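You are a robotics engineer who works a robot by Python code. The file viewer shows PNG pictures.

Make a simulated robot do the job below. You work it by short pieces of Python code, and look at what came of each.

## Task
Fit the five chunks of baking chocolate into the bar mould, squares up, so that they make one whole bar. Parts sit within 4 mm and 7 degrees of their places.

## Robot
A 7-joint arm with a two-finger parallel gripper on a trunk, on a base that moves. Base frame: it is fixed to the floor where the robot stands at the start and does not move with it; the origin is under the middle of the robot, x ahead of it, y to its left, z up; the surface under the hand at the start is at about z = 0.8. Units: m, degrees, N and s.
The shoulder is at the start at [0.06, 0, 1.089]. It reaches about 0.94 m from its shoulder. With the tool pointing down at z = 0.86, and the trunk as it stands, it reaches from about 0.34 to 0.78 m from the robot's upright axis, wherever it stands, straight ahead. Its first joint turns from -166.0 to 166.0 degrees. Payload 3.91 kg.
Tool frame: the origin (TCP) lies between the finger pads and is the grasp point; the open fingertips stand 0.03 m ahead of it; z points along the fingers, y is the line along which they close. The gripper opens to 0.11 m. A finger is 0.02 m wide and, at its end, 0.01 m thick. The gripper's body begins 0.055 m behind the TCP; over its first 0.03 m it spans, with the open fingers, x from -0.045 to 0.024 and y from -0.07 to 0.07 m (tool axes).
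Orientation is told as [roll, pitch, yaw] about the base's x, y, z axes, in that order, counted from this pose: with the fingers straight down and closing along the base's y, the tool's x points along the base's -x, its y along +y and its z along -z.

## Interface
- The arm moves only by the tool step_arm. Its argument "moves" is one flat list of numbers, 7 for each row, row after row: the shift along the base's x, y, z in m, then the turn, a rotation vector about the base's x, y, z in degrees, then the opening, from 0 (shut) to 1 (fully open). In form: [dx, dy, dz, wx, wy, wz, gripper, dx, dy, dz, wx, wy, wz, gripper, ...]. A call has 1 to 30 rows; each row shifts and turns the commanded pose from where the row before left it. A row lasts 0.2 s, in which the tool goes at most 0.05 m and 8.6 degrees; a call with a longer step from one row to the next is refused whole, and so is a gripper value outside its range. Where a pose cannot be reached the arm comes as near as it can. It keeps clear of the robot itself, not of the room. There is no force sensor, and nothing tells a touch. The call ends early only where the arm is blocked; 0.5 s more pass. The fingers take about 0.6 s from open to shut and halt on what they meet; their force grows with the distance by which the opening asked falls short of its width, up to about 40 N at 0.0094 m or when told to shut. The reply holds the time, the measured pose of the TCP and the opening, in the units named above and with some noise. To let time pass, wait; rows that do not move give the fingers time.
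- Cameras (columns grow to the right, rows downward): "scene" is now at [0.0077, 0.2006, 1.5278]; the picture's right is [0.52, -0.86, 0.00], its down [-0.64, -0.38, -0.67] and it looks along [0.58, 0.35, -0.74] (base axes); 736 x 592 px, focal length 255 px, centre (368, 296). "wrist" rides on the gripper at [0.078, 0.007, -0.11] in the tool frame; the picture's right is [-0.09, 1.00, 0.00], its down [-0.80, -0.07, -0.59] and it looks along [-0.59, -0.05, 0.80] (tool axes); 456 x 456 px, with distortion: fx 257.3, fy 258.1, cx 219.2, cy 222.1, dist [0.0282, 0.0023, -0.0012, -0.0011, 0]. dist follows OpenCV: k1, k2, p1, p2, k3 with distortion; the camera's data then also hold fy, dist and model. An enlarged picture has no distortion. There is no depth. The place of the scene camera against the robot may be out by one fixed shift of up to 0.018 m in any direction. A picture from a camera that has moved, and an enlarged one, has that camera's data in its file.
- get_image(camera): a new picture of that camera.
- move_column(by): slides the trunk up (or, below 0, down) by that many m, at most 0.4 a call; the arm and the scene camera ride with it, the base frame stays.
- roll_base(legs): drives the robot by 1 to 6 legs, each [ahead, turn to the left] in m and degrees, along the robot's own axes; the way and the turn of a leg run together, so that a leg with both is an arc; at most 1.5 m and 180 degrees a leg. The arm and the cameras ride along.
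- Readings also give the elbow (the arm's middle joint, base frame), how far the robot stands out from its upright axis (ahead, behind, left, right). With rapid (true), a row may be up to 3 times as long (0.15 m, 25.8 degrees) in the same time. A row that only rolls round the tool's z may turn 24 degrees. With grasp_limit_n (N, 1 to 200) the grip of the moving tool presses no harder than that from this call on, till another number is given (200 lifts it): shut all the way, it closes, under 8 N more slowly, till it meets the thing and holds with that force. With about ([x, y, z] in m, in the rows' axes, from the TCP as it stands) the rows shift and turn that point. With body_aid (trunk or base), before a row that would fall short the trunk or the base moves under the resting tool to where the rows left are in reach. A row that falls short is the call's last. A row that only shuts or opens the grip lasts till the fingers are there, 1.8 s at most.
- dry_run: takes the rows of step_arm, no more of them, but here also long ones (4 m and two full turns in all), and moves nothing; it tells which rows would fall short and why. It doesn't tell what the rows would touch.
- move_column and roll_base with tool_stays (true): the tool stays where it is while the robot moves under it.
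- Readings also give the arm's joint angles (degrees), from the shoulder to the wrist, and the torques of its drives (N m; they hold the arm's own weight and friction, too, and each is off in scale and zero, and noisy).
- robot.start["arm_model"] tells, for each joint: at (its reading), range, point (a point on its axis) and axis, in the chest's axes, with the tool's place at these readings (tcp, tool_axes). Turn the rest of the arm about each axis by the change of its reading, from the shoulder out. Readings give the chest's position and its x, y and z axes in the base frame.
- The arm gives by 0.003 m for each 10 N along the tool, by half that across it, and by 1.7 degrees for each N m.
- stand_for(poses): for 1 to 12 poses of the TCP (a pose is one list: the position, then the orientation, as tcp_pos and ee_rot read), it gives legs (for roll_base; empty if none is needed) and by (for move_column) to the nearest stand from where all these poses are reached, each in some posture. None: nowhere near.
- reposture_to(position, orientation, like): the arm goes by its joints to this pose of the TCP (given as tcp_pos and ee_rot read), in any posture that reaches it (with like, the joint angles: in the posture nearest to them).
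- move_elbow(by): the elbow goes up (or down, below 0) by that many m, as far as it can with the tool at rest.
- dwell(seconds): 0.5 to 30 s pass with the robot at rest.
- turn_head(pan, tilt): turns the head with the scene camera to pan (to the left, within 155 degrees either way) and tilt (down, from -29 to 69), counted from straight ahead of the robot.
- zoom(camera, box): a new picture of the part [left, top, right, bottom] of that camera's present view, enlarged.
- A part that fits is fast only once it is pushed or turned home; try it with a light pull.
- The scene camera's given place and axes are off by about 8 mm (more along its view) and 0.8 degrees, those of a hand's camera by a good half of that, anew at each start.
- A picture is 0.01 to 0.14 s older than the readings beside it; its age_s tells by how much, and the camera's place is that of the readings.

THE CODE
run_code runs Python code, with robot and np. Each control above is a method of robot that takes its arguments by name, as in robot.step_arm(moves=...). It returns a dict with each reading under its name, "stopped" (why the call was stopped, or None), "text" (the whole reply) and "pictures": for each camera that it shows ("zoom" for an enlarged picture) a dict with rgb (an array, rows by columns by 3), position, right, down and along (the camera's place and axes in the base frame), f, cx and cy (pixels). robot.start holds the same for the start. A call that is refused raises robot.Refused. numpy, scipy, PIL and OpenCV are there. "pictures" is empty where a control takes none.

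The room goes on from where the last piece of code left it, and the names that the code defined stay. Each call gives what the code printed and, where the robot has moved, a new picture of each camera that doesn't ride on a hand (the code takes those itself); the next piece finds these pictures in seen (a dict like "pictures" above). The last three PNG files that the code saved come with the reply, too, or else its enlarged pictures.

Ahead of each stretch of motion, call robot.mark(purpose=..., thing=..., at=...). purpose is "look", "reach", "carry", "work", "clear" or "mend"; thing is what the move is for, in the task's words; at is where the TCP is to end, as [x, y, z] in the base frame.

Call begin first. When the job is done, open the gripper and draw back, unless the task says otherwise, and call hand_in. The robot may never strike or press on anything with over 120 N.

Request:
begin()

```text
The code runs in /workdir/runs/start0.
t: 0.0
tcp_pos: [0.4808, -0.029, 1.1452]
ee_rot: [0.0, 0.1, 0.0]
opening: 0.11
joint angles: [-22.2, 8.4, -29.0, 107.0, 4.5, 65.7, -8.4]
joint torques: [0.79, -10.67, -1.21, -7.49, -0.04, -0.01, -0.13]
elbow: [0.1486, 0.0191, 1.4582]
trunk travel left (down, up): [-0.534, 0.076]
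robot x, y, heading: [0.0008, -0.0017, 0.3]
stands out: [0.526, 0.25, 0.278, 0.258]
chest position: [-0.0001, -0.0006, 1.0873]
chest axes: [[1.0, 0.0, 0.0], [0.0, 1.0, -0.0001], [0.0, 0.0001, 1.0]]
head pan, tilt: [31.0, 47.8]
at 0 s; pictures: scene
```

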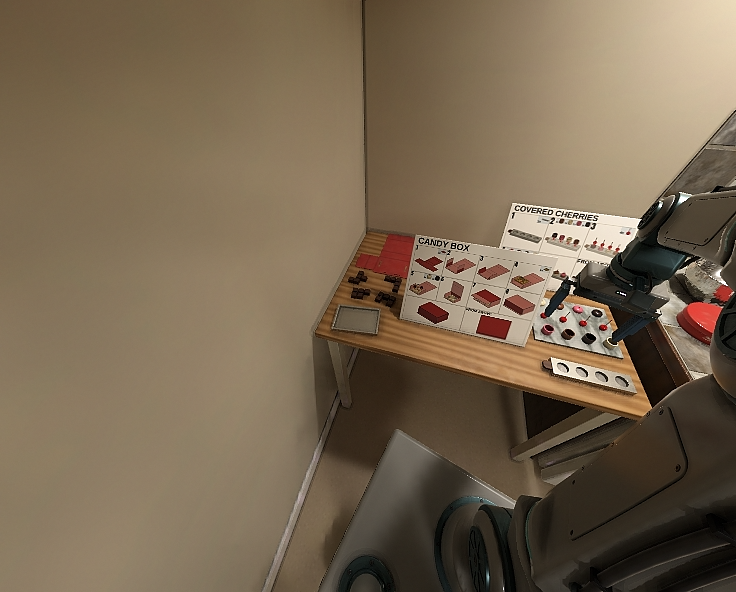

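```python
from PIL import Image
import json
print({k:(v if k!='pictures' else None) for k,v in robot.start.items()})
p=robot.start['pictures']['scene']
print({k:v for k,v in p.items() if k!='rgb'})
z=robot.zoom(camera='scene',box=[315,250,425,350])
print(z['text'])
z1=z['pictures']['zoom']
print({k:v for k,v in z1.items() if k!='rgb'}, z1['rgb'].shape)
Image.fromarray(z1['rgb']).save('z1.png')
w=robot.get_image(camera='wrist')
Image.fromarray(w['pictures']['wrist']['rgb']).save('w.png')
print({k:v for k,v in w['pictures']['wrist'].items() if k!='rgb'})
z=robot.zoom(camera='scene',box=[300,180,680,450])
Image.fromarray(z['pictures']['zoom']['rgb']).save('z2.png')
```

```text
{'stopped': None, 'text': 't: 0.0\ntcp_pos: [0.4808, -0.029, 1.1452]\nee_rot: [0.0, 0.1, 0.0]\nopening: 0.11\njoint angles: [-22.2, 8.4, -29.0, 107.0, 4.5, 65.7, -8.4]\njoint torques: [0.79, -10.67, -1.21, -7.49, -0.04, -0.01, -0.13]\nelbow: [0.1486, 0.0191, 1.4582]\ntrunk travel left (down, up): [-0.534, 0.076]\nrobot x, y, heading: [0.0008, -0.0017, 0.3]\nstands out: [0.526, 0.25, 0.278, 0.258]\nchest position: [-0.0001, -0.0006, 1.0873]\nchest axes: [[1.0, 0.0, 0.0], [0.0, 1.0, -0.0001], [0.0, 0.0001, 1.0]]\nhead pan, tilt: [31.0, 47.8]', 't': 0.0, 'tcp_pos': [0.4808, -0.029, 1.1452], 'ee_rot': [0.0, 0.1, 0.0], 'opening': 0.11, 'joint angles': [-22.2, 8.4, -29.0, 107.0, 4.5, 65.7, -8.4], 'joint torques': [0.79, -10.67, -1.21, -7.49, -0.04, -0.01, -0.13], 'elbow': [0.1486, 0.0191, 1.4582], 'trunk travel left (down, up)': [-0.534, 0.076], 'robot x, y, heading': [0.0008, -0.0017, 0.3], 'stands out': [0.526, 0.25, 0.278, 0.258], 'chest position': [-0.0001, -0.0006, 1.0873], 'chest axes': [[1.0, 0.0, 0.0], [0.0, 1.0, -0.0001], [0.0, 0.0001, 1.0]], 'head pan, tilt': [31.0, 47.8], 'pictures': None, 'arm_model':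 {'at': [-22.23, 8.45, -29.04, 107.0, 4.49, 65.67, -8.4], 'range': [[-164.0, 164.0], [-84.0, 118.0], [-147.0, 147.0], [2.0, 147.0], [-164.0, 164.0], [-115.0, 115.0], [-172.0, 172.0]], 'point': [[0.06, -0.0001, -0.1599], [0.06, -0.0001, 0.0001], [0.0755, 0.0062, 0.1128], [0.1488, 0.0164, 0.3711], [0.2656, 0.0021, 0.3593], [0.4801, -0.0295, 0.2612], [0.4801, -0.0295, 0.1912]], 'axis': [[0.0, 0.0001, -1.0], [-0.3783, 0.9257, 0.0001], [0.1359, 0.0555, 0.9892], [0.1137, 0.991, -0.0712], [0.9014, -0.1331, -0.412], [0.1461, 0.9893, 0.0001], [0.0, 0.0001, -1.0]], 'slides': [False, False, False, False, False, False, False], 'tcp': [0.4801, -0.0295, 0.0562], 'tool_axes': [[-1.0, 0.0, 0.0], [0.0, 1.0, 0.0001], [0.0, 0.0001, -1.0]]}}
{'position': array([0.0077, 0.2006, 1.5278]), 'right': array([ 0.515 , -0.8572,  0.    ]), 'down': array([-0.6352, -0.3816, -0.6715]), 'along': array([ 0.5756,  0.3458, -0.741 ]), 'f': 255.4, 'cx': 368.0, 'cy': 296.0, 'age_s': 0.046}
5.92 times; it has an f, cx and cy of its own
{'position': array([0.0077, 0.2006, 1.5278]), 'right': array([ 0.515 , -0.8572,  0.    ]), 'down': array([-0.6352, -0.3816, -0.6715]), 'along': array([ 0.5756,  0.3458, -0.741 ]), 'f': 1511.8, 'cx': 356.2, 'cy': 272.3, 'age_s': 0.046} (592, 736, 3)
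{'position': array([ 0.4016, -0.0211,  1.2553]), 'right': array([8.740e-02, 9.962e-01, 5.000e-04]), 'down': array([ 0.8013, -0.0706,  0.5941]), 'along': array([ 0.5917, -0.0515, -0.8044]), 'f': 257.3, 'cx': 219.2, 'cy': 222.1, 'fy': 258.1, 'dist': array([ 0.0282,  0.0023, -0.0012, -0.0011,  0.    ]), 'model': 'radial', 'age_s': 0.023}
at 0 s; pictures: z1.png, w.png, z2.png
```

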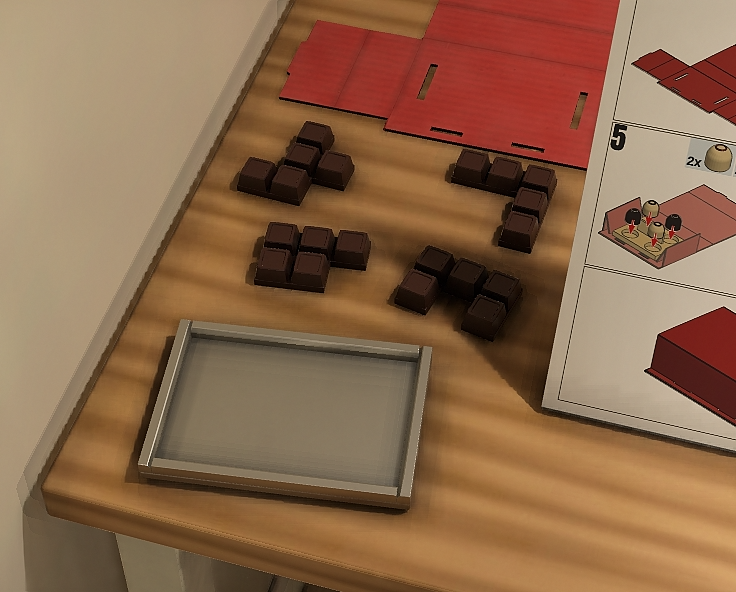

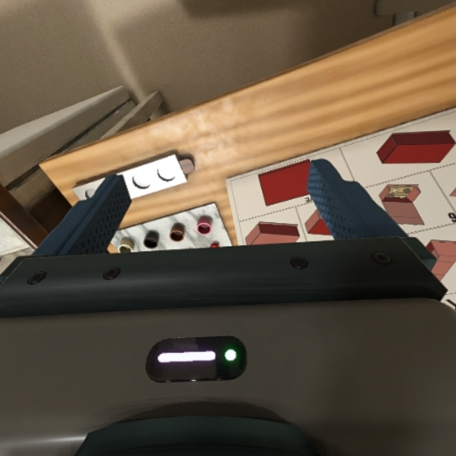

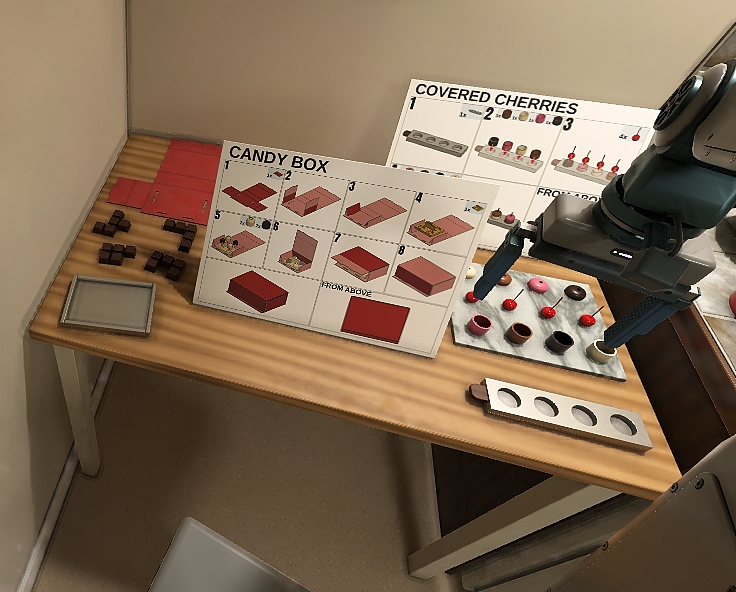

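```python
import cv2
def ray(p,u,v):
    if 'dist' in p and p.get('dist') is not None:
        K=np.array([[p['f'],0,p['cx']],[0,p['fy'],p['cy']],[0,0,1]])
        x,y=cv2.undistortPoints(np.array([[[u,v]]],float),K,np.array(p['dist']))[0,0]
    else:
        x,y=(u-p['cx'])/p['f'],(v-p['cy'])/p['f']
    return np.array(p['along'])+x*np.array(p['right'])+y*np.array(p['down'])
def hit(p,u,v,z=0.8):
    d=ray(p,u,v); o=np.array(p['position'])
    return o+d*(z-o[2])/d[2]
def proj(p,P):
    P=np.atleast_2d(P)-np.array(p['position'])
    c=np.stack([P@p['right'],P@p['down'],P@p['along']],1)
    if 'dist' in p and p.get('dist') is not None:
        K=np.array([[p['f'],0,p['cx']],[0,p['fy'],p['cy']],[0,0,1]])
        return cv2.projectPoints(c,np.zeros(3),np.zeros(3),K,np.array(p['dist']))[0][:,0]
    return np.stack([c[:,0]/c[:,2]*p['f']+p['cx'],c[:,1]/c[:,2]*p['f']+p['cy']],1)
np.set_printoptions(precision=4,suppress=True)
z2=z['pictures']['zoom']
for n,uv in dict(tFL=(30,330),tBL=(130,132),tFR=(675,497),cardL=(194,302),cardR=(436,357),card2L=(385,245)).items():
    print(n,hit(z2,*uv))
for n,uv in dict(m1=(180,320),m2=(432,347),m3=(410,497),m4=(139,464),P=(300,255),U=(460,280),V=(520,190),F=(300,165)).items():
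    print(n,hit(z1,*uv,z=0.815))
p=robot.start['pictures']['scene']
for n,uv in dict(wall1=(268,590),wall2=(335,400),legFL=(346,406),legFR=(516,459),base1=(398,430),base2=(322,590)).items():
    print(n,hit(p,*uv,z=0), hit(p,*uv,z=0.3))
z=robot.zoom(camera='scene',box=[340,255,410,315])
Image.fromarray(z['pictures']['zoom']['rgb']).save('z3.png')
Image.fromarray(p['rgb']).resize((1472,1184),Image.LANCZOS).save('s.png')
```

```text
tFL [0.337 0.607 0.8  ]
tBL [0.9518 0.7729 0.8   ]
tFR [ 0.5796 -0.3325  0.8   ]
cardL [0.541  0.3871 0.8   ]
cardR [ 0.6464 -0.0135  0.8   ]
card2L [0.8725 0.1177 0.8   ]
m1 [0.4711 0.6062 0.815 ]
m2 [0.5325 0.4621 0.815 ]
m3 [0.4312 0.4198 0.815 ]
m4 [0.371  0.5635 0.815 ]
P [0.5557 0.5719 0.815 ]
U [0.5896 0.4735 0.815 ]
V [0.6816 0.4775 0.815 ]
F [0.6261 0.6167 0.815 ]
wall1 [-0.3528  0.445   0.    ] [-0.282  0.397  0.3  ]
wall2 [0.3848 0.6542 0.    ] [0.3108 0.5651 0.3   ]
legFL [0.3898 0.5792 0.    ] [0.3148 0.5048 0.3   ]
legFR [ 0.6199 -0.3147  0.    ] [ 0.4997 -0.2135  0.3   ]
base1 [0.4309 0.2633 0.    ] [0.3478 0.251  0.3   ]
base2 [-0.2429  0.2621  0.    ] [-0.1937  0.25    0.3   ]
at 0 s; pictures: z3.png, s.png
```

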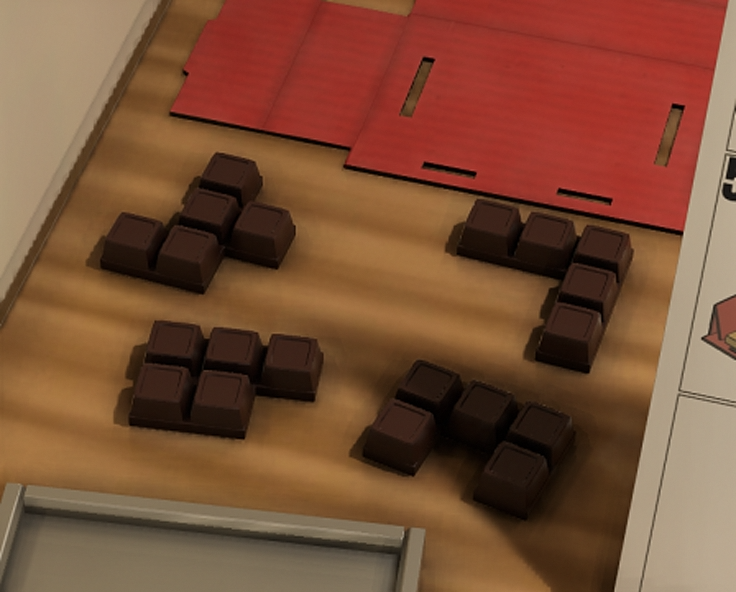

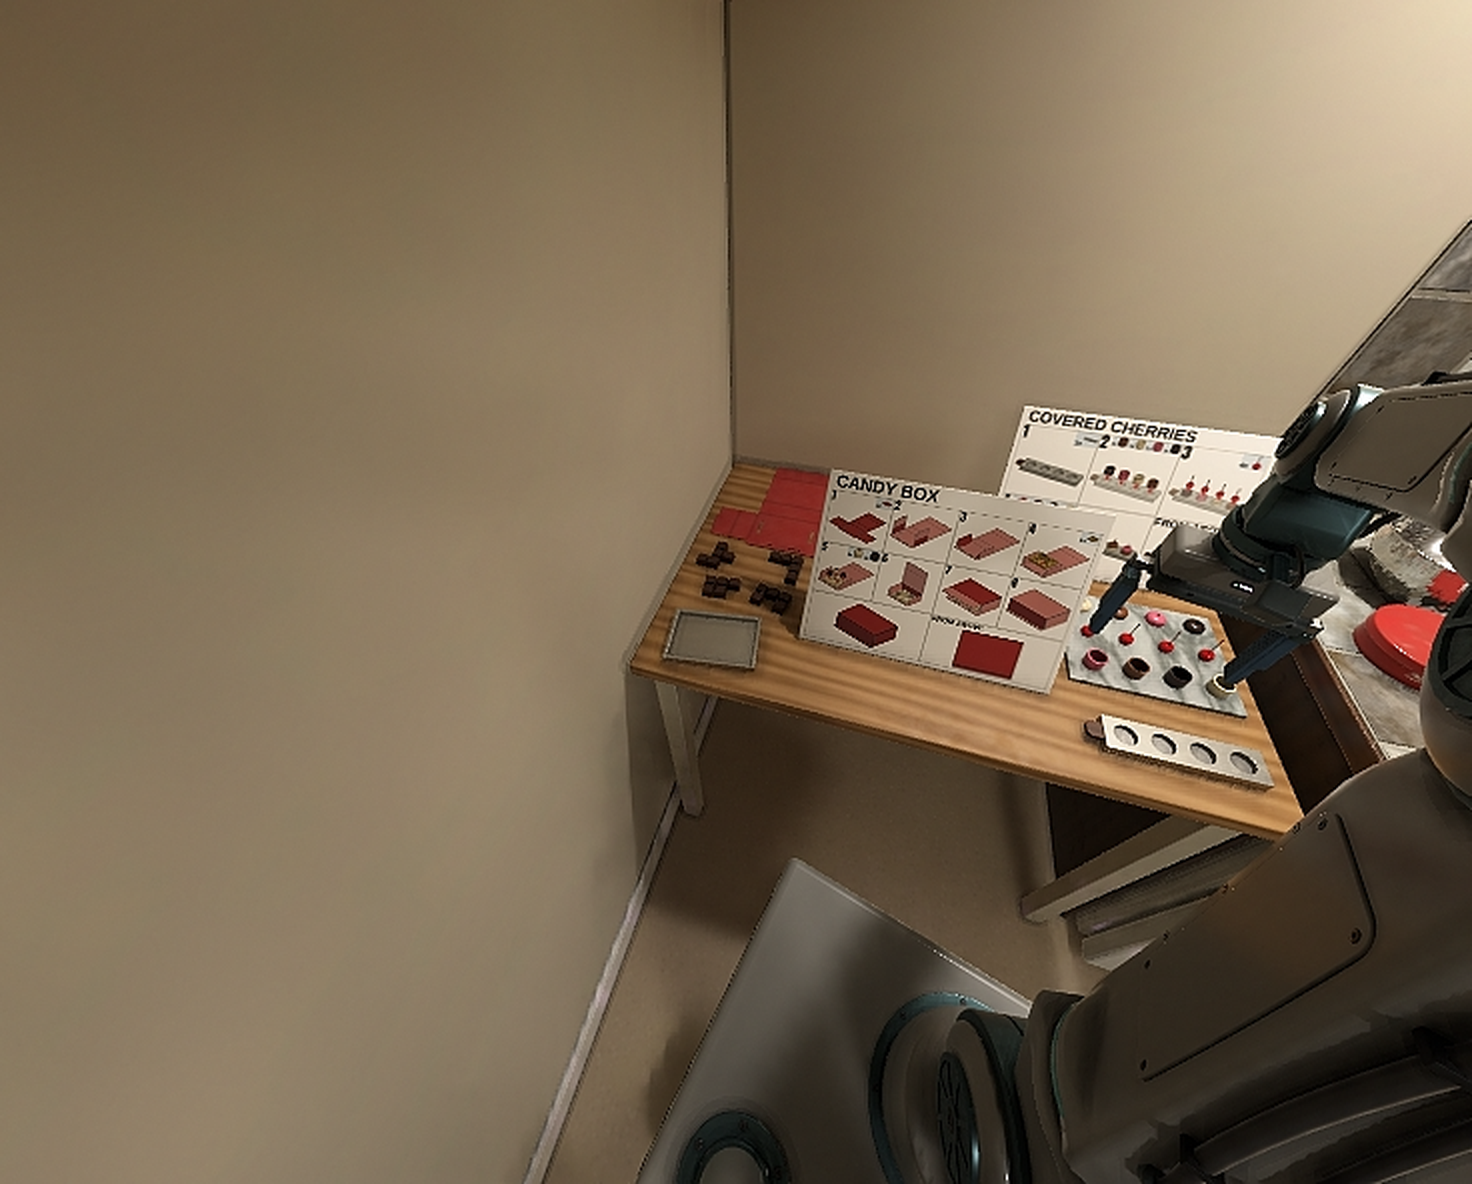

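```python
z3=z['pictures']['zoom']
def D(a,b): return np.linalg.norm(a-b)
cells=dict(P=[(175,335),(234,343),(294,350),(161,381),(224,387)],U=[(430,377),(485,398),(543,418),(401,418),(514,463)],V=[(494,213),(549,226),(606,240),(588,279),(570,321)],F=[(231,166),(210,204),(266,217),(134,227),(189,241)])
for k,v in cells.items():
    P=np.array([hit(z3,*uv,z=0.82) for uv in v]); print(k,P[:,:2].tolist(), D(P[0],P[1]),D(P[1],P[2]))
for n,uv in dict(i1=(192,332),i2=(419,358),i3=(398,486),i4=(152,458)).items():
    print(n,hit(z1,*uv,z=0.815))
for i,b in enumerate([[520,290,660,410],[640,230,736,350],[350,215,450,295]]):
    zz=robot.zoom(camera='scene',box=b)
    Image.fromarray(zz['pictures']['zoom']['rgb']).save(f'a{i}.png')
```

```text
P [[0.563960992469108, 0.5909805690424141], [0.5721335791657848, 0.5690423886148128], [0.5809129999255123, 0.5471761839522673], [0.5407521508107647, 0.5823441586649551], [0.550518163257865, 0.5600397668489354]] 0.023411000273134152 0.02356287620857567
U [[0.5955414541719498, 0.4951966710952581], [0.5967855954612282, 0.4720069702648466], [0.5990448210007561, 0.448428505243641], [0.5714558453203653, 0.49434941777418645], [0.5735138676548012, 0.44735419669352994]] 0.023223051310102962 0.023686454204770134
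V [[0.6886094533675463, 0.5170016654258979], [0.6933367550088214, 0.4943125466108608], [0.6979122471739237, 0.47090078990014983], [0.6742581418720167, 0.46714749603192846], [0.6498282433659414, 0.462763012345285]] 0.023176356344569573 0.02385467419258612
F [[0.6574150180244537, 0.6237709607108303], [0.6335655889533391, 0.618968274981162], [0.6387946113340955, 0.5953407381836155], [0.6062699931458003, 0.6380982920922342], [0.6108946560950392, 0.6146167943247496]] 0.02432819469743043 0.024199239041297647
i1 [0.467  0.5942 0.815 ]
i2 [0.521  0.4646 0.815 ]
i3 [0.4341 0.4293 0.815 ]
i4 [0.3782 0.5596 0.815 ]
at 0 s; pictures: a0.png, a1.png, a2.png
```

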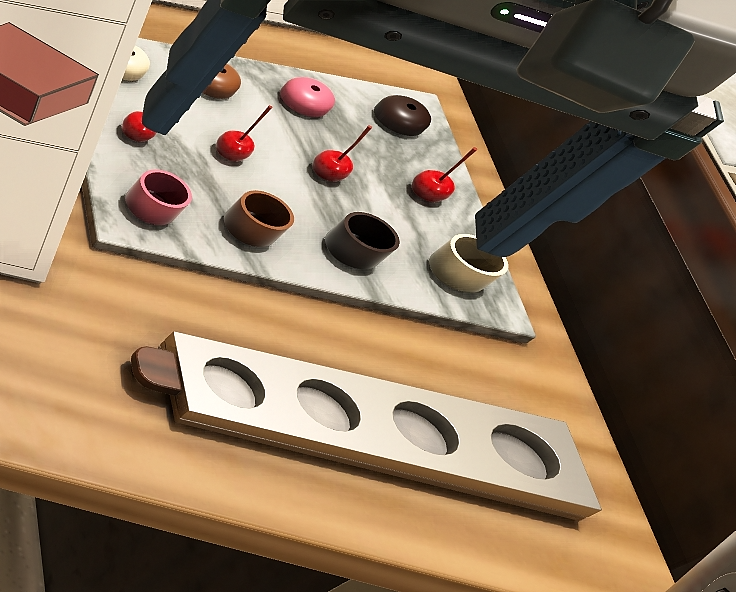

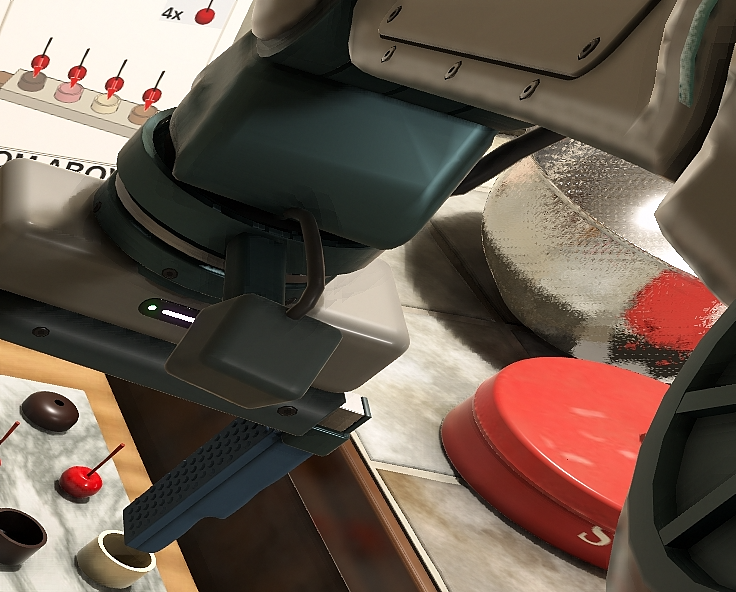

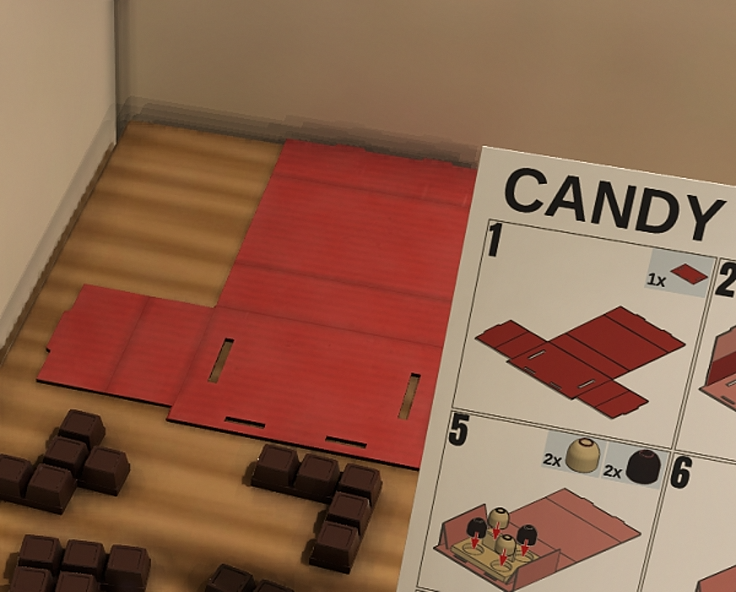

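```python
th=np.radians(14.7)
A=np.array([np.cos(th),np.sin(th),0]);B=np.array([-np.sin(th),np.cos(th),0])
def ab(P): P=np.array(P); return np.array([P@A,P@B,P[2]])
def hitplane(p,u,v,n,d):
    r=ray(p,u,v);o=np.array(p['position']);return o+r*(d-o@n)/(r@n)
cl=hit(z2,194,302);cr=hit(z2,436,357)
print(ab(cl),ab(cr))
print('top L',ab(hitplane(z2,224,141,B,cl@B)),'top R',ab(hitplane(z2,500,186,B,cr@B)))
for k,v in cells.items():
    print(k,np.array([ab(hit(z3,*uv,z=0.82)) for uv in v])[:,:2].round(4).tolist())
for n,uv in dict(i1=(192,332),i2=(419,358),i3=(398,486),i4=(152,458)).items():
    print(n,ab(hit(z1,*uv,z=0.815)))
# shapes: (x = right, y = away), as seen from above
shapes=dict(P=[(0,1),(1,1),(2,1),(0,0),(1,0)],U=[(0,1),(1,1),(2,1),(0,0),(2,0)],V=[(0,2),(1,2),(2,2),(2,1),(2,0)],F=[(1,2),(1,1),(2,1),(0,0),(1,0)])
def rots(s):
    out=[]
    for k in range(4):
        out.append((k,s)); s=[(-y,x) for x,y in s]
    return out
def placements(s):
    res=[];seen=set()
    for k,r in rots(s):
        for dx in range(-6,10):
            for dy in range(-6,10):
                c=[(x+dx,y+dy) for x,y in r]
                if all(0<=x<6 and 0<=y<4 for x,y in c) and frozenset(c) not in seen:
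                    seen.add(frozenset(c));res.append((k,c))
    return res
import itertools
pl={k:placements(v) for k,v in shapes.items()}
sols=[]
def conn(S):
    S=set(S);st=[S.pop()]
    while st:
        x,y=st.pop()
        for q in[(x+1,y),(x-1,y),(x,y+1),(x,y-1)]:
            if q in S:S.remove(q);st.append(q)
    return not S
def rec(names,used,cur):
    if not names:
        rest=[(x,y) for x in range(6) for y in range(4) if (x,y) not in used]
        if conn(rest): sols.append((dict(cur),rest))
        return
    for k,c in pl[names[0]]:
        if not used&set(c): rec(names[1:],used|set(c),cur+[(names[0],(k,c))])
rec(list(shapes),set(),[])
for s,rest in sols:
    g=[['.']*6 for _ in range(4)]
    for n,(k,c) in s.items():
        for x,y in c:g[y][x]=n
    print({n:k*90 for n,(k,c) in s.items()});print('\n'.join(''.join(r) for r in g[::-1]));print()
```

```text
[0.6215 0.2372 0.8   ] [ 0.6218 -0.1771  0.8   ]
top L [0.7212 0.2372 1.0839] top R [ 0.7726 -0.1771  1.0498]
P [[0.6955, 0.4285], [0.6978, 0.4052], [0.7007, 0.3819], [0.6708, 0.4261], [0.6746, 0.402]]
U [[0.7017, 0.3279], [0.697, 0.3051], [0.6932, 0.2817], [0.6782, 0.3332], [0.6683, 0.2872]]
V [[0.7973, 0.3253], [0.7961, 0.3022], [0.7946, 0.2784], [0.7707, 0.2808], [0.746, 0.2827]]
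F [[0.7942, 0.4365], [0.7699, 0.4379], [0.769, 0.4138], [0.7483, 0.4634], [0.7469, 0.4395]]
i1 [0.6025 0.4563 0.815 ]
i2 [0.6218 0.3172 0.815 ]
i3 [0.5288 0.3051 0.815 ]
i4 [0.5078 0.4453 0.815 ]
{'P': 0, 'U': 0, 'V': 180, 'F': 90}
PPPUUU
PPVUFU
..VFFF
..VVVF

{'P': 90, 'U': 0, 'V': 180, 'F': 90}
...UUU
P.VUFU
PPVFFF
PPVVVF

{'P': 90, 'U': 0, 'V': 180, 'F': 90}
...UUU
V.FUPU
VFFFPP
VVVFPP

{'P': 90, 'U': 270, 'V': 90, 'F': 0}
VVV...
VFUUP.
VFFUPP
FFUUPP

{'P': 180, 'U': 180, 'V': 0, 'F': 270}
FVVV..
FFFV..
UFUVPP
UUUPPP

{'P': 270, 'U': 90, 'V': 270, 'F': 180}
PPUUFF
PPUFFV
.PUUFV
...VVV

{'P': 270, 'U': 180, 'V': 0, 'F': 270}
PPFVVV
PPFFFV
UPUF.V
UUU...

{'P': 270, 'U': 180, 'V': 0, 'F': 270}
FVVVPP
FFFVPP
UFUV.P
UUU...
at 0 s; pictures: none, as the robot has not moved
```

```python
robot.mark(purpose='look',thing='fifth chunk of chocolate',at=[0.4808,-0.029,1.1452])
r=robot.turn_head(pan=-35,tilt=40)
print(r['text'])
```

```text
t: 1.8
tcp_pos: [0.4808, -0.029, 1.1452]
ee_rot: [0.0, 0.1, 0.0]
opening: 0.11
joint angles: [-22.2, 8.4, -29.0, 107.0, 4.5, 65.7, -8.4]
joint torques: [0.44, -10.48, -1.85, -7.26, -0.01, -0.05, -0.18]
elbow: [0.1486, 0.0191, 1.4582]
trunk travel left (down, up): [-0.534, 0.076]
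robot x, y, heading: [0.0008, -0.0017, 0.3]
stands out: [0.526, 0.25, 0.258, 0.258]
chest position: [-0.0001, -0.0006, 1.0873]
chest axes: [[1.0, 0.0, 0.0], [0.0, 1.0, -0.0001], [0.0, 0.0001, 1.0]]
head pan, tilt: [-34.9, 40.0]
at 2 s; pictures: scene
```

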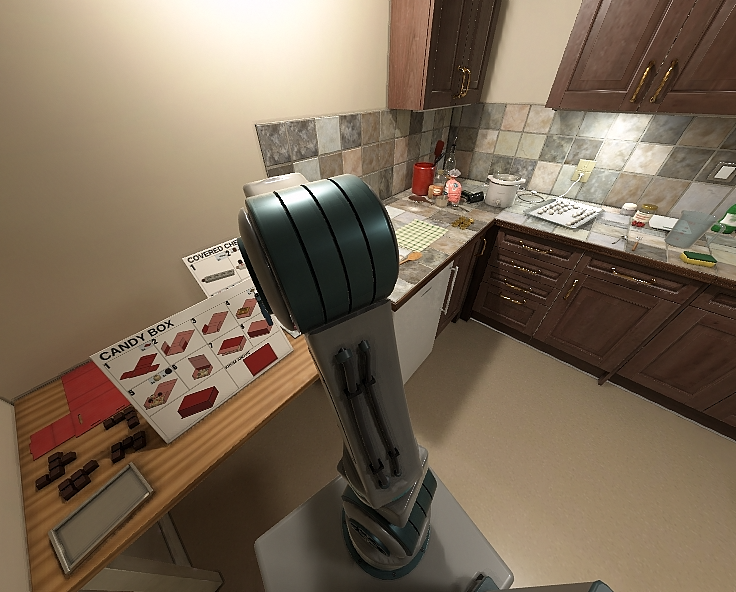

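```python
s2=seen['scene']
print({k:v for k,v in s2.items() if k!='rgb'})
ZZ=[]
for i,b in enumerate([[385,150,525,270],[500,170,736,290],[20,390,180,590]]):
    zz=robot.zoom(camera='scene',box=b);ZZ.append(zz['pictures']['zoom'])
    Image.fromarray(zz['pictures']['zoom']['rgb']).save(f'a{i}.png')
print(hit(s2,254,542,z=0.3),hit(s2,513,578,z=0.3),hit(s2,254,542,z=0.35),hit(s2,513,578,z=0.35))
```

```text
{'position': array([0.0112, 0.0889, 1.5419]), 'right': array([-0.5722, -0.8201,  0.0001]), 'down': array([-0.5268,  0.3675, -0.7664]), 'along': array([ 0.6285, -0.4386, -0.6423]), 'f': 255.4, 'cx': 368.0, 'cy': 296.0, 'age_s': 0.05}
[0.3499 0.3421 0.3   ] [-0.2208 -0.327   0.3   ] [0.3363 0.3319 0.35  ] [-0.2114 -0.3102  0.35  ]
at 2 s; pictures: a0.png, a1.png, a2.png
```

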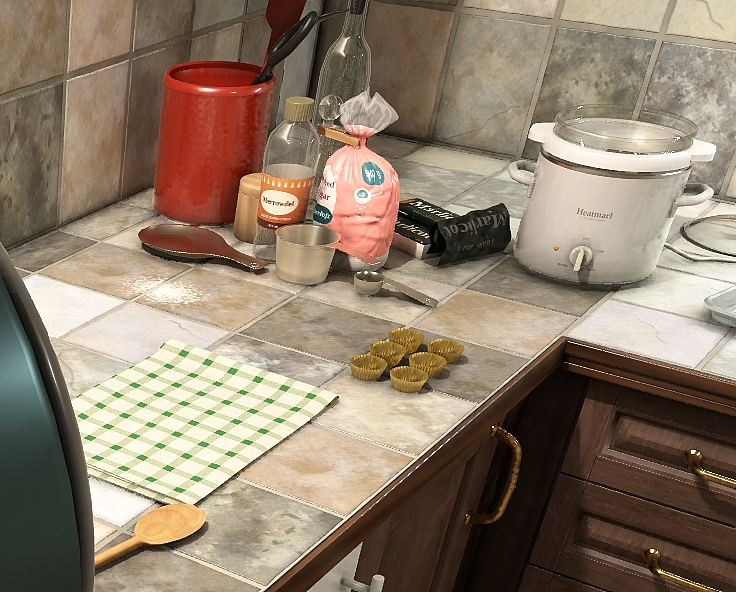

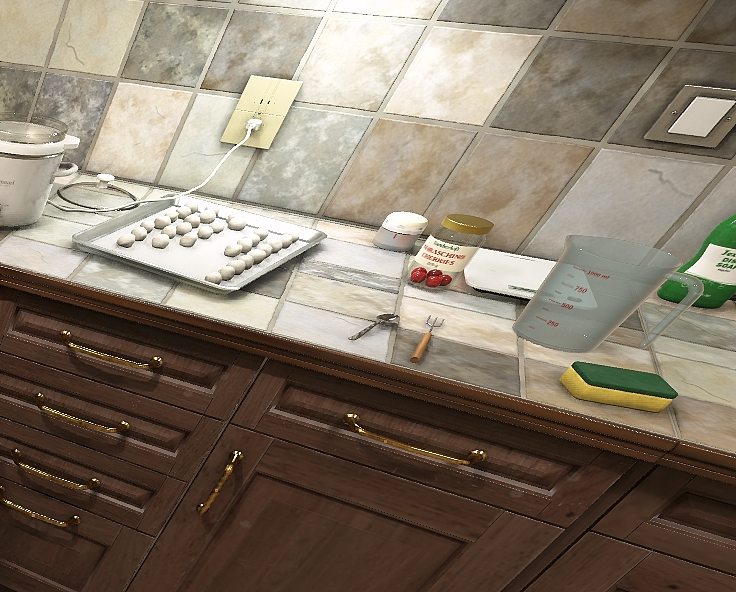

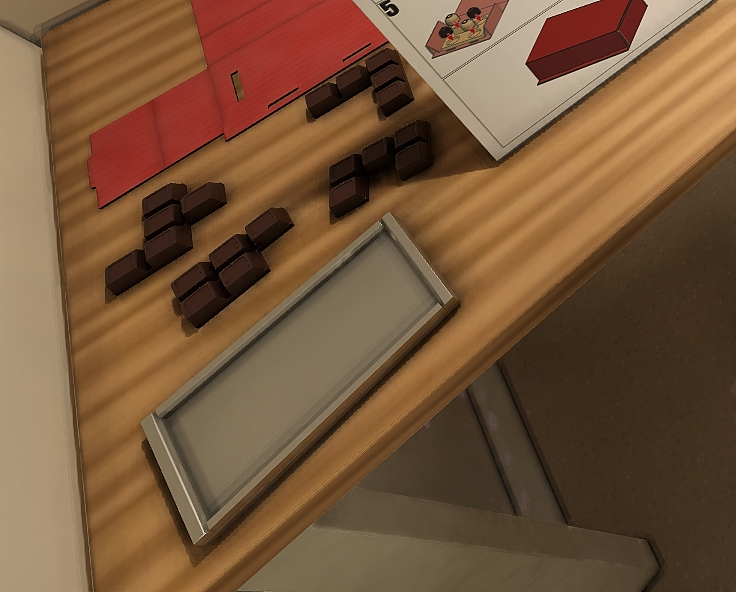

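```python
robot.mark(purpose='reach',thing='chunks of baking chocolate',at=[0.4808,-0.029,1.1452])
r=robot.turn_head(pan=8,tilt=54)
r=robot.roll_base(legs=[[0,75],[0.11,0],[0.10,-58],[0.03,0]],tool_stays=True)
print(r['text'])
```

```text
t: 26.1
tcp_pos: [0.4806, -0.0292, 1.1449]
ee_rot: [0.1, 0.0, -0.2]
opening: 0.11
joint angles: [14.0, 1.6, -40.5, 114.7, 1.2, 64.2, -38.4]
joint torques: [0.88, -7.14, -0.73, -7.13, -0.02, -0.01, -0.14]
elbow: [0.2215, 0.1745, 1.4666]
trunk travel left (down, up): [-0.534, 0.076]
robot x, y, heading: [0.1248, 0.1846, 16.6]
stands out: [0.337, 0.25, 0.258, 0.374]
chest position: [0.1219, 0.1816, 1.0899]
chest axes: [[0.9595, 0.2817, 0.0003], [-0.2817, 0.9595, 0.0], [-0.0002, -0.0001, 1.0]]
head pan, tilt: [8.0, 54.0]
at 26 s; pictures: scene
```

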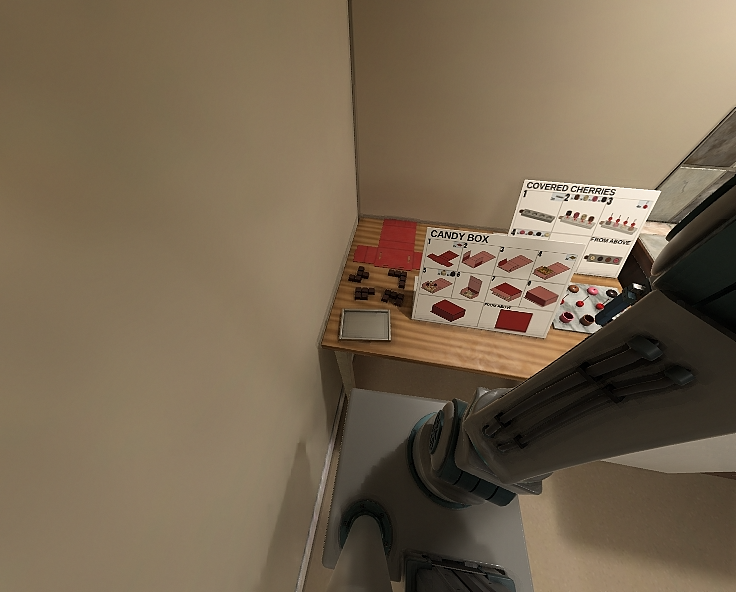

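```python
s3=seen['scene']
print({k:v for k,v in s3.items() if k!='rgb'}, ab(s3['position']))
Z3=[]
for i,b in enumerate([[325,255,445,351],[340,200,500,320],[540,230,700,360]]):
    zz=robot.zoom(camera='scene',box=b);Z3.append(zz['pictures']['zoom'])
    Image.fromarray(zz['pictures']['zoom']['rgb']).save(f'a{i}.png')
Image.fromarray(Z3[0]['rgb']).resize((1472,1184),Image.LANCZOS).save('a0.png')
```

```text
{'position': array([0.089 , 0.3417, 1.5182]), 'right': array([ 0.4129, -0.9108,  0.    ]), 'down': array([-0.7367, -0.334 , -0.588 ]), 'along': array([ 0.5355,  0.2428, -0.8089]), 'f': 255.4, 'cx': 368.0, 'cy': 296.0, 'age_s': 0.024} [0.1728 0.3079 1.5182]
at 26 s; pictures: a1.png, a2.png, a0.png
```

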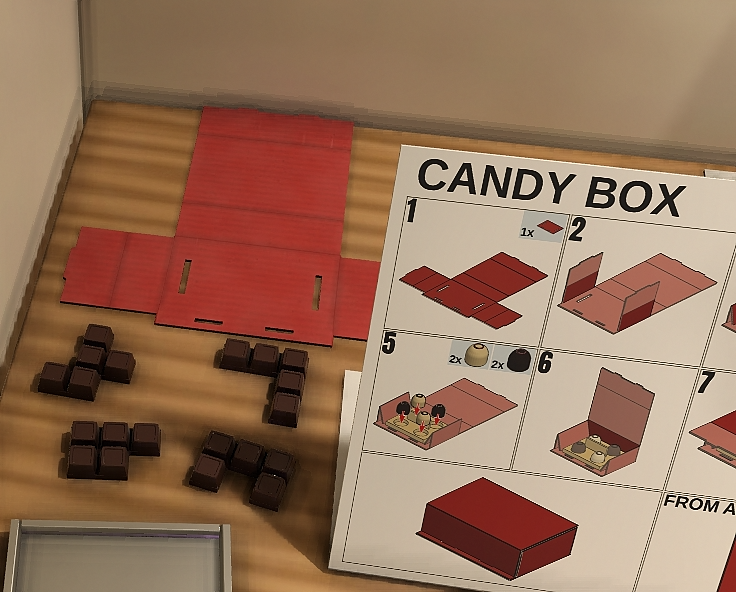

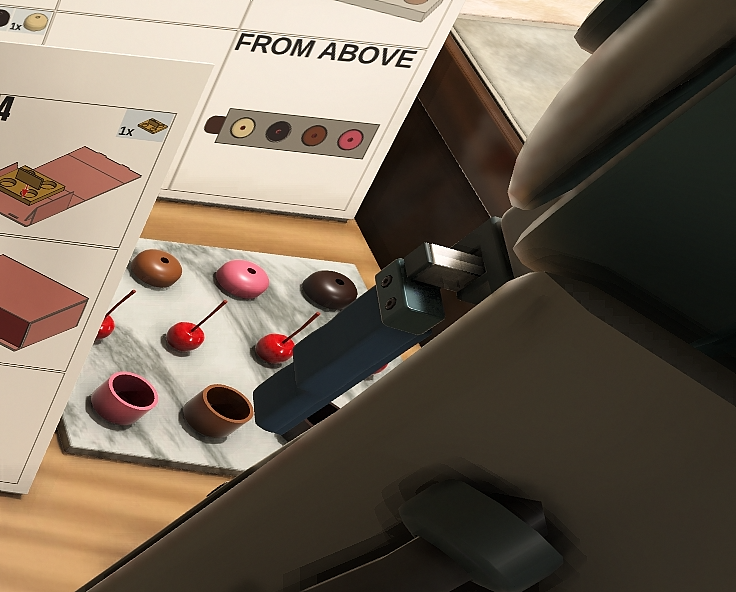

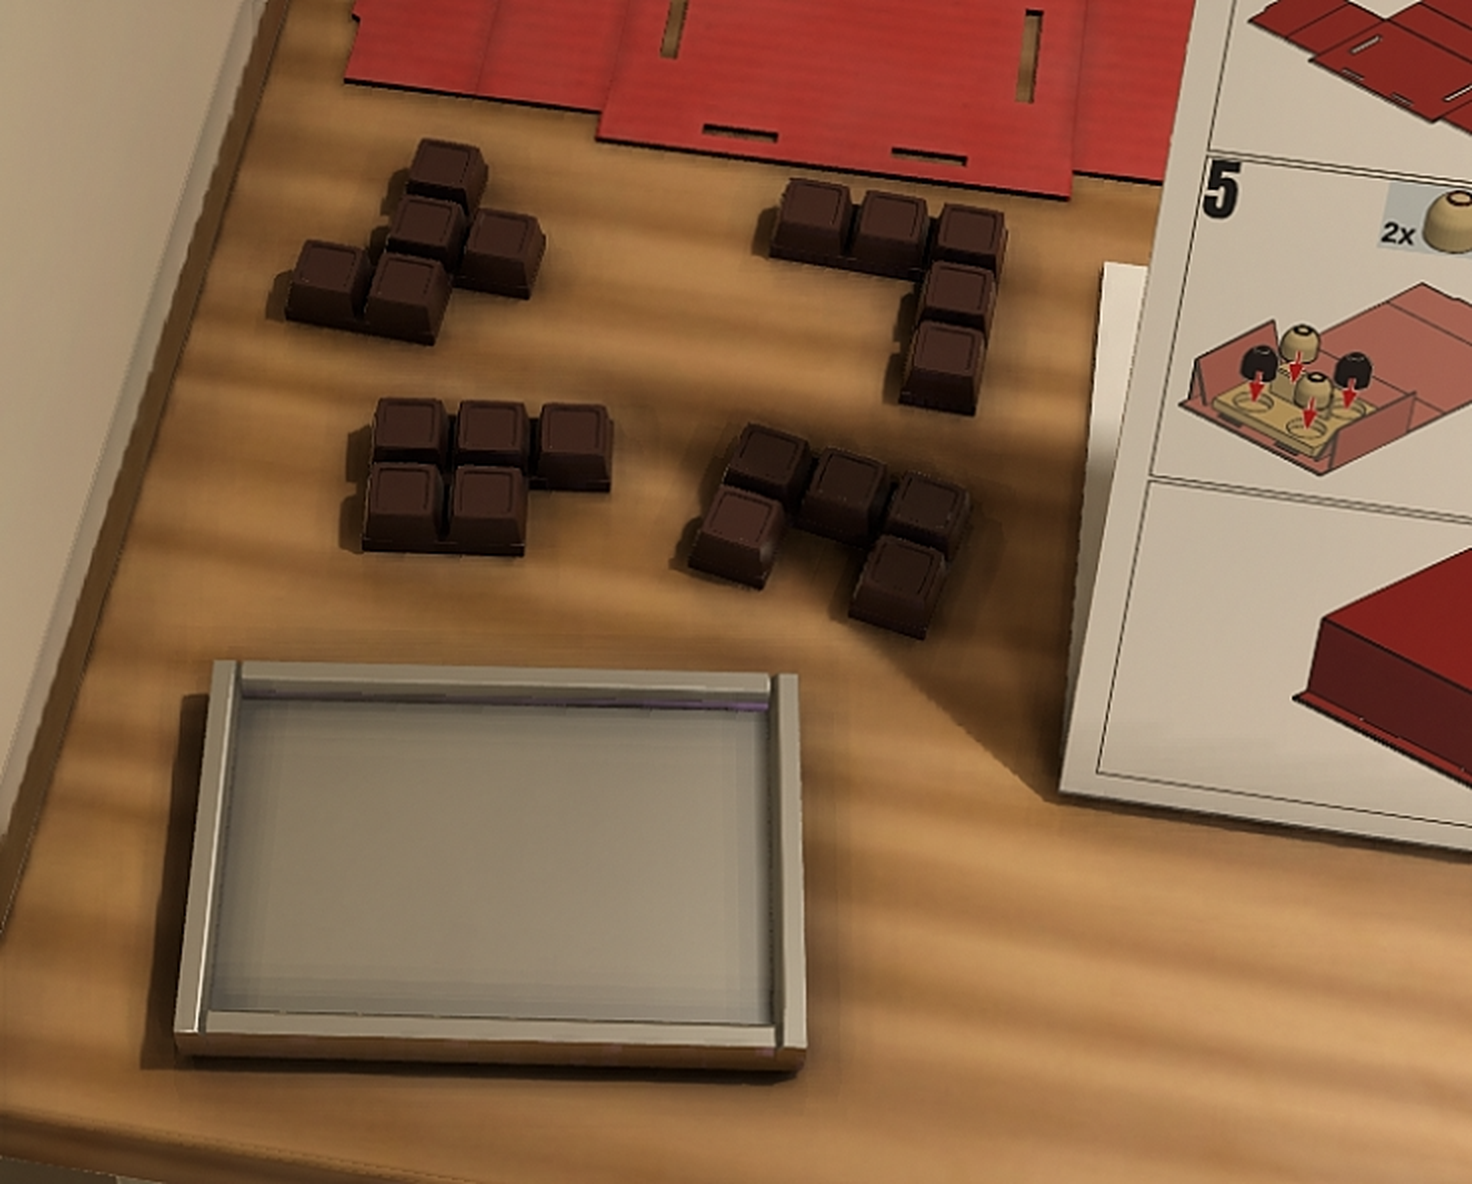

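```python
def tri(obs):
    M=np.zeros((3,3));v=np.zeros(3)
    for p,u,w in obs:
        d=ray(p,u,w);d/=np.linalg.norm(d);Q=np.eye(3)-np.outer(d,d);M+=Q;v+=Q@np.array(p['position'])
    X=np.linalg.solve(M,v)
    return X,[np.round(proj(p,X)[0]-[u,w],1).tolist() for p,u,w in obs]
s1=robot.start['pictures']['scene']
for n,o in dict(topL=[(z2,224,141),(Z3[1],402,145),(s2,89,356)],topR=[(z2,500,186),(Z3[2],213,65)],botL=[(z2,194,302),(Z3[1],329,569),(ZZ[2],498,160)],
   c2L=[(z2,411,79),(s3,526,179),(s2,181,258)],mould=[(z1,139,464),(Z3[0],87.5,515),(ZZ[2],197,538)],mould2=[(z1,432,347),(Z3[0],398.5,337),(ZZ[2],388,213)],
   Pc=[(z1,327,293),(Z3[0],261.5,277.5)],red=[(z1,384,130),(Z3[0],298,70),(ZZ[2],225,140)]).items():
    X,e=tri(o);print(n,ab(X),e)
print('foot',ab(hit(Z3[1],346,371)))
print('card2 botR',ab(hit(Z3[2],350,222)))
print('red',[ab(hit(Z3[1],*uv)) for uv in[(61,302),(156,324),(333,345),(204,107),(353,123)]])
print('tbl',ab(hit(Z3[1],95,101)),ab(hit(s3,322,345)))
print('card2 topR',ab(hitplane(s3,660,191,B,ab(hit(Z3[2],350,222))[1])))
zz=robot.zoom(camera='scene',box=[480,165,680,275]);Image.fromarray(zz['pictures']['zoom']['rgb']).save('a1.png')
```

```text
topL [0.812  0.2381 1.0214] [[2.9, 1.3], [-2.4, -2.7], [-1.9, 1.0]]
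topR [ 0.774  -0.1779  1.0491] [[0.2, -0.2], [-0.4, 0.5]]
botL [0.6486 0.236  0.7579] [[1.4, 2.6], [0.4, -4.4], [-4.8, 2.3]]
c2L [ 1.1041 -0.0878  1.0378] [[3.1, 1.0], [-1.0, 0.3], [-1.4, -0.2]]
mould [0.5326 0.4642 0.7627] [[7.5, 4.5], [0.8, -6.7], [-9.1, 11.3]]
mould2 [0.6691 0.3152 0.7654] [[6.1, 5.3], [-1.5, -3.7], [-5.2, 3.1]]
Pc [0.6859 0.3962 0.7789] [[-0.9, 0.7], [0.9, -0.8]]
red [0.883  0.4067 0.7448] [[5.5, 4.1], [-1.2, -3.8], [-5.0, 3.3]]
foot [0.8051 0.2395 0.8   ]
card2 botR [ 0.9169 -0.4852  0.8   ]
red [array([0.8409, 0.4797, 0.8   ]), array([0.8297, 0.3973, 0.8   ]), array([0.8311, 0.2516, 0.8   ]), array([1.1181, 0.3955, 0.8   ]), array([1.118 , 0.2518, 0.8   ])]
tbl [1.1094 0.5012 0.8   ] [0.4816 0.503  0.8   ]
card2 topR [ 1.07   -0.4852  1.0555]
at 26 s; pictures: a1.png
```

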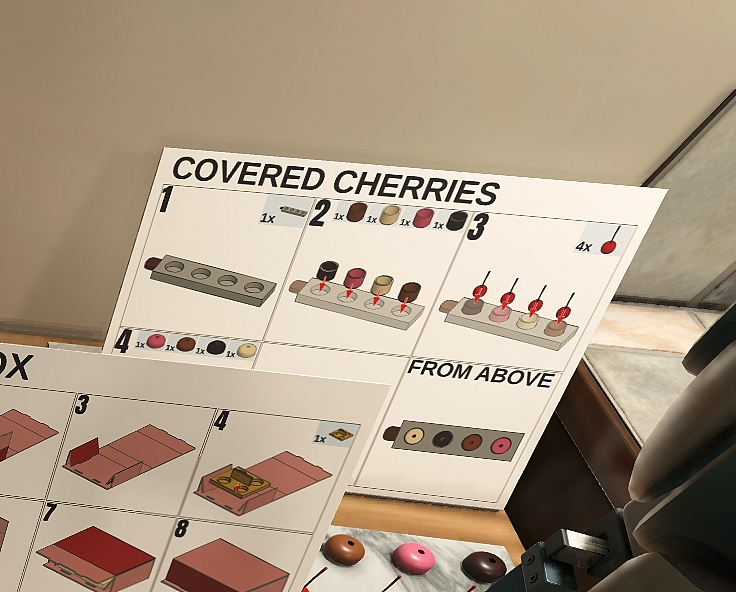

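```python
from scipy.spatial.transform import Rotation as Rot, Slerp
R0=np.diag([-1.,1,-1])
def Rof(rpy): return Rot.from_euler('xyz',rpy,degrees=True).as_matrix()@R0
def rpyof(R): return Rot.from_matrix(R@R0).as_euler('xyz',degrees=True)
def W(a,b,z): return a*A+b*B+np.array([0,0,z])
cmd=dict(p=np.array([0.4806,-0.0292,1.1449]),R=Rof([0,0,0]),g=1.0)
def rows_for(wps,v=0.04,w=7.5,start=None,ease=True):
    # wps: list of (pos,R,opening); polyline with rounded corners, eased at both ends
    s=start or cmd
    P=[s['p']]+[np.array(x[0]) for x in wps];Rs=[s['R']]+[x[1] for x in wps];G=[s['g']]+[x[2] for x in wps]
    T=[0]
    for i in range(1,len(P)):
        ang=np.degrees(Rot.from_matrix(Rs[i]@Rs[i-1].T).magnitude())
        vi=wps[i-1][3] if len(wps[i-1])>3 else v
        T.append(T[-1]+max(np.linalg.norm(P[i]-P[i-1])/vi,ang/w,1e-3))
    T=np.array(T);sl=Slerp(T,Rot.from_matrix(Rs))
    n=int(np.ceil(T[-1]+(1.0 if ease else 0)-1e-9));n=max(n,1)
    wt=np.ones(n)
    if ease and n>=3: wt[0]=wt[-1]=0.5
    ts=np.minimum(np.cumsum(wt)/wt.sum()*T[-1],T[-1])
    rows=[];p0=P[0];r0=Rs[0]
    for t in ts:
        p=np.array([np.interp(t,T,[q[k] for q in P]) for k in range(3)]);r=sl(t).as_matrix();g=np.interp(t,T,G)
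        rows.append(list(p-p0)+list(Rot.from_matrix(r@r0.T).as_rotvec(degrees=True))+[float(np.clip(g,0,1))]);p0,r0=p,r
    return rows,dict(p=P[-1],R=Rs[-1],g=G[-1])
last={}
def show(r):
    print('t',r['t'],'stopped',r['stopped'],'tcp',r['tcp_pos'],'ab',ab(r['tcp_pos']),'rot',r['ee_rot'],'open',r['opening'])
    print('  err mm',((np.array(r['tcp_pos'])-cmd['p'])*1000).round(1),'cmd rot',rpyof(cmd['R']).round(1),'q',r['joint angles'],'elbow',ab(r['elbow']),'trunk',r['trunk travel left (down, up)'])
def go(wps,v=0.04,w=7.5,dry=False,ease=True,**kw):
    global last
    rows,end=rows_for(wps,v,w,ease=ease)
    if dry:
        print(len(rows),robot.dry_run(moves=[float(x) for r in rows[:30] for x in r])['text']);return
    for i in range(0,len(rows),30):
        r=robot.step_arm(moves=[float(x) for q in rows[i:i+30] for x in q],**kw)
        last=r
        if r['stopped']:
            print('STOPPED',r['text']);cmd.update(p=np.array(r['tcp_pos']),R=Rof(r['ee_rot']));return r
    cmd.update(end);show(r);return r
WP=[]
def wrist(name='w.png',scale=2):
    p=robot.get_image(camera='wrist')['pictures']['wrist'];p['tcp']=np.array(last['tcp_pos']);p['rot']=last['ee_rot'];WP.append(p)
    Image.fromarray(p['rgb']).resize((456*scale,456*scale),Image.LANCZOS).save(name);return p
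wps=[(W(0.62,-0.02,1.17),Rof([0,0,-35]),1.0),(W(0.80,0.13,1.17),Rof([0,0,-75.3]),1.0)]
go(wps,dry=True)
```

```text
13 every row is in reach
at 26 s; pictures: scene
```

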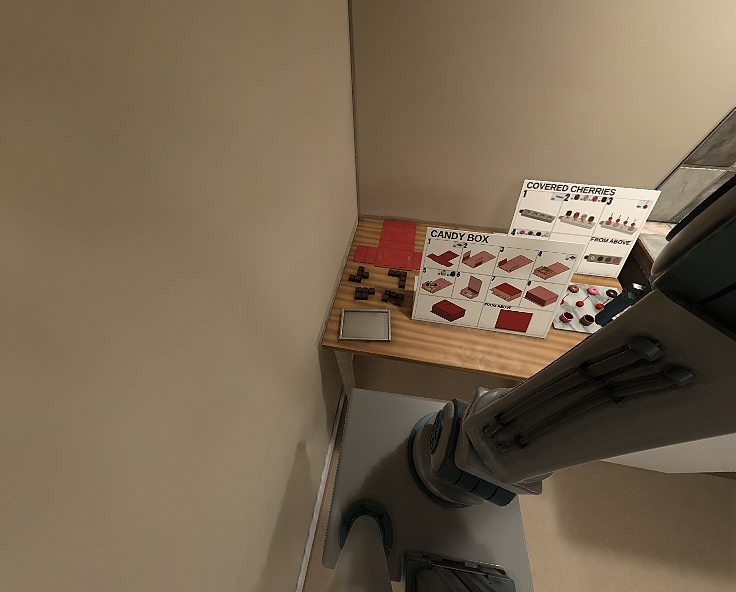

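```python
robot.mark(purpose='look',thing='fifth chunk of chocolate, behind the card',at=W(0.80,0.13,1.17).tolist())
go(wps)
p=wrist()
```

```text
t 29.7 stopped None tcp [0.7402, 0.3287, 1.1698] ab [0.7994 0.1301 1.1698] rot [-0.1, -0.2, -75.2] open 0.11
  err mm [-0.6 -0.1 -0.2] cmd rot [  0.    0.  -75.3] q [-13.0, 31.9, -26.9, 70.5, 13.8, 80.7, 79.0] elbow [0.4537 0.1899 1.3927] trunk [-0.534, 0.076]
at 30 s; pictures: scene, w.png
```

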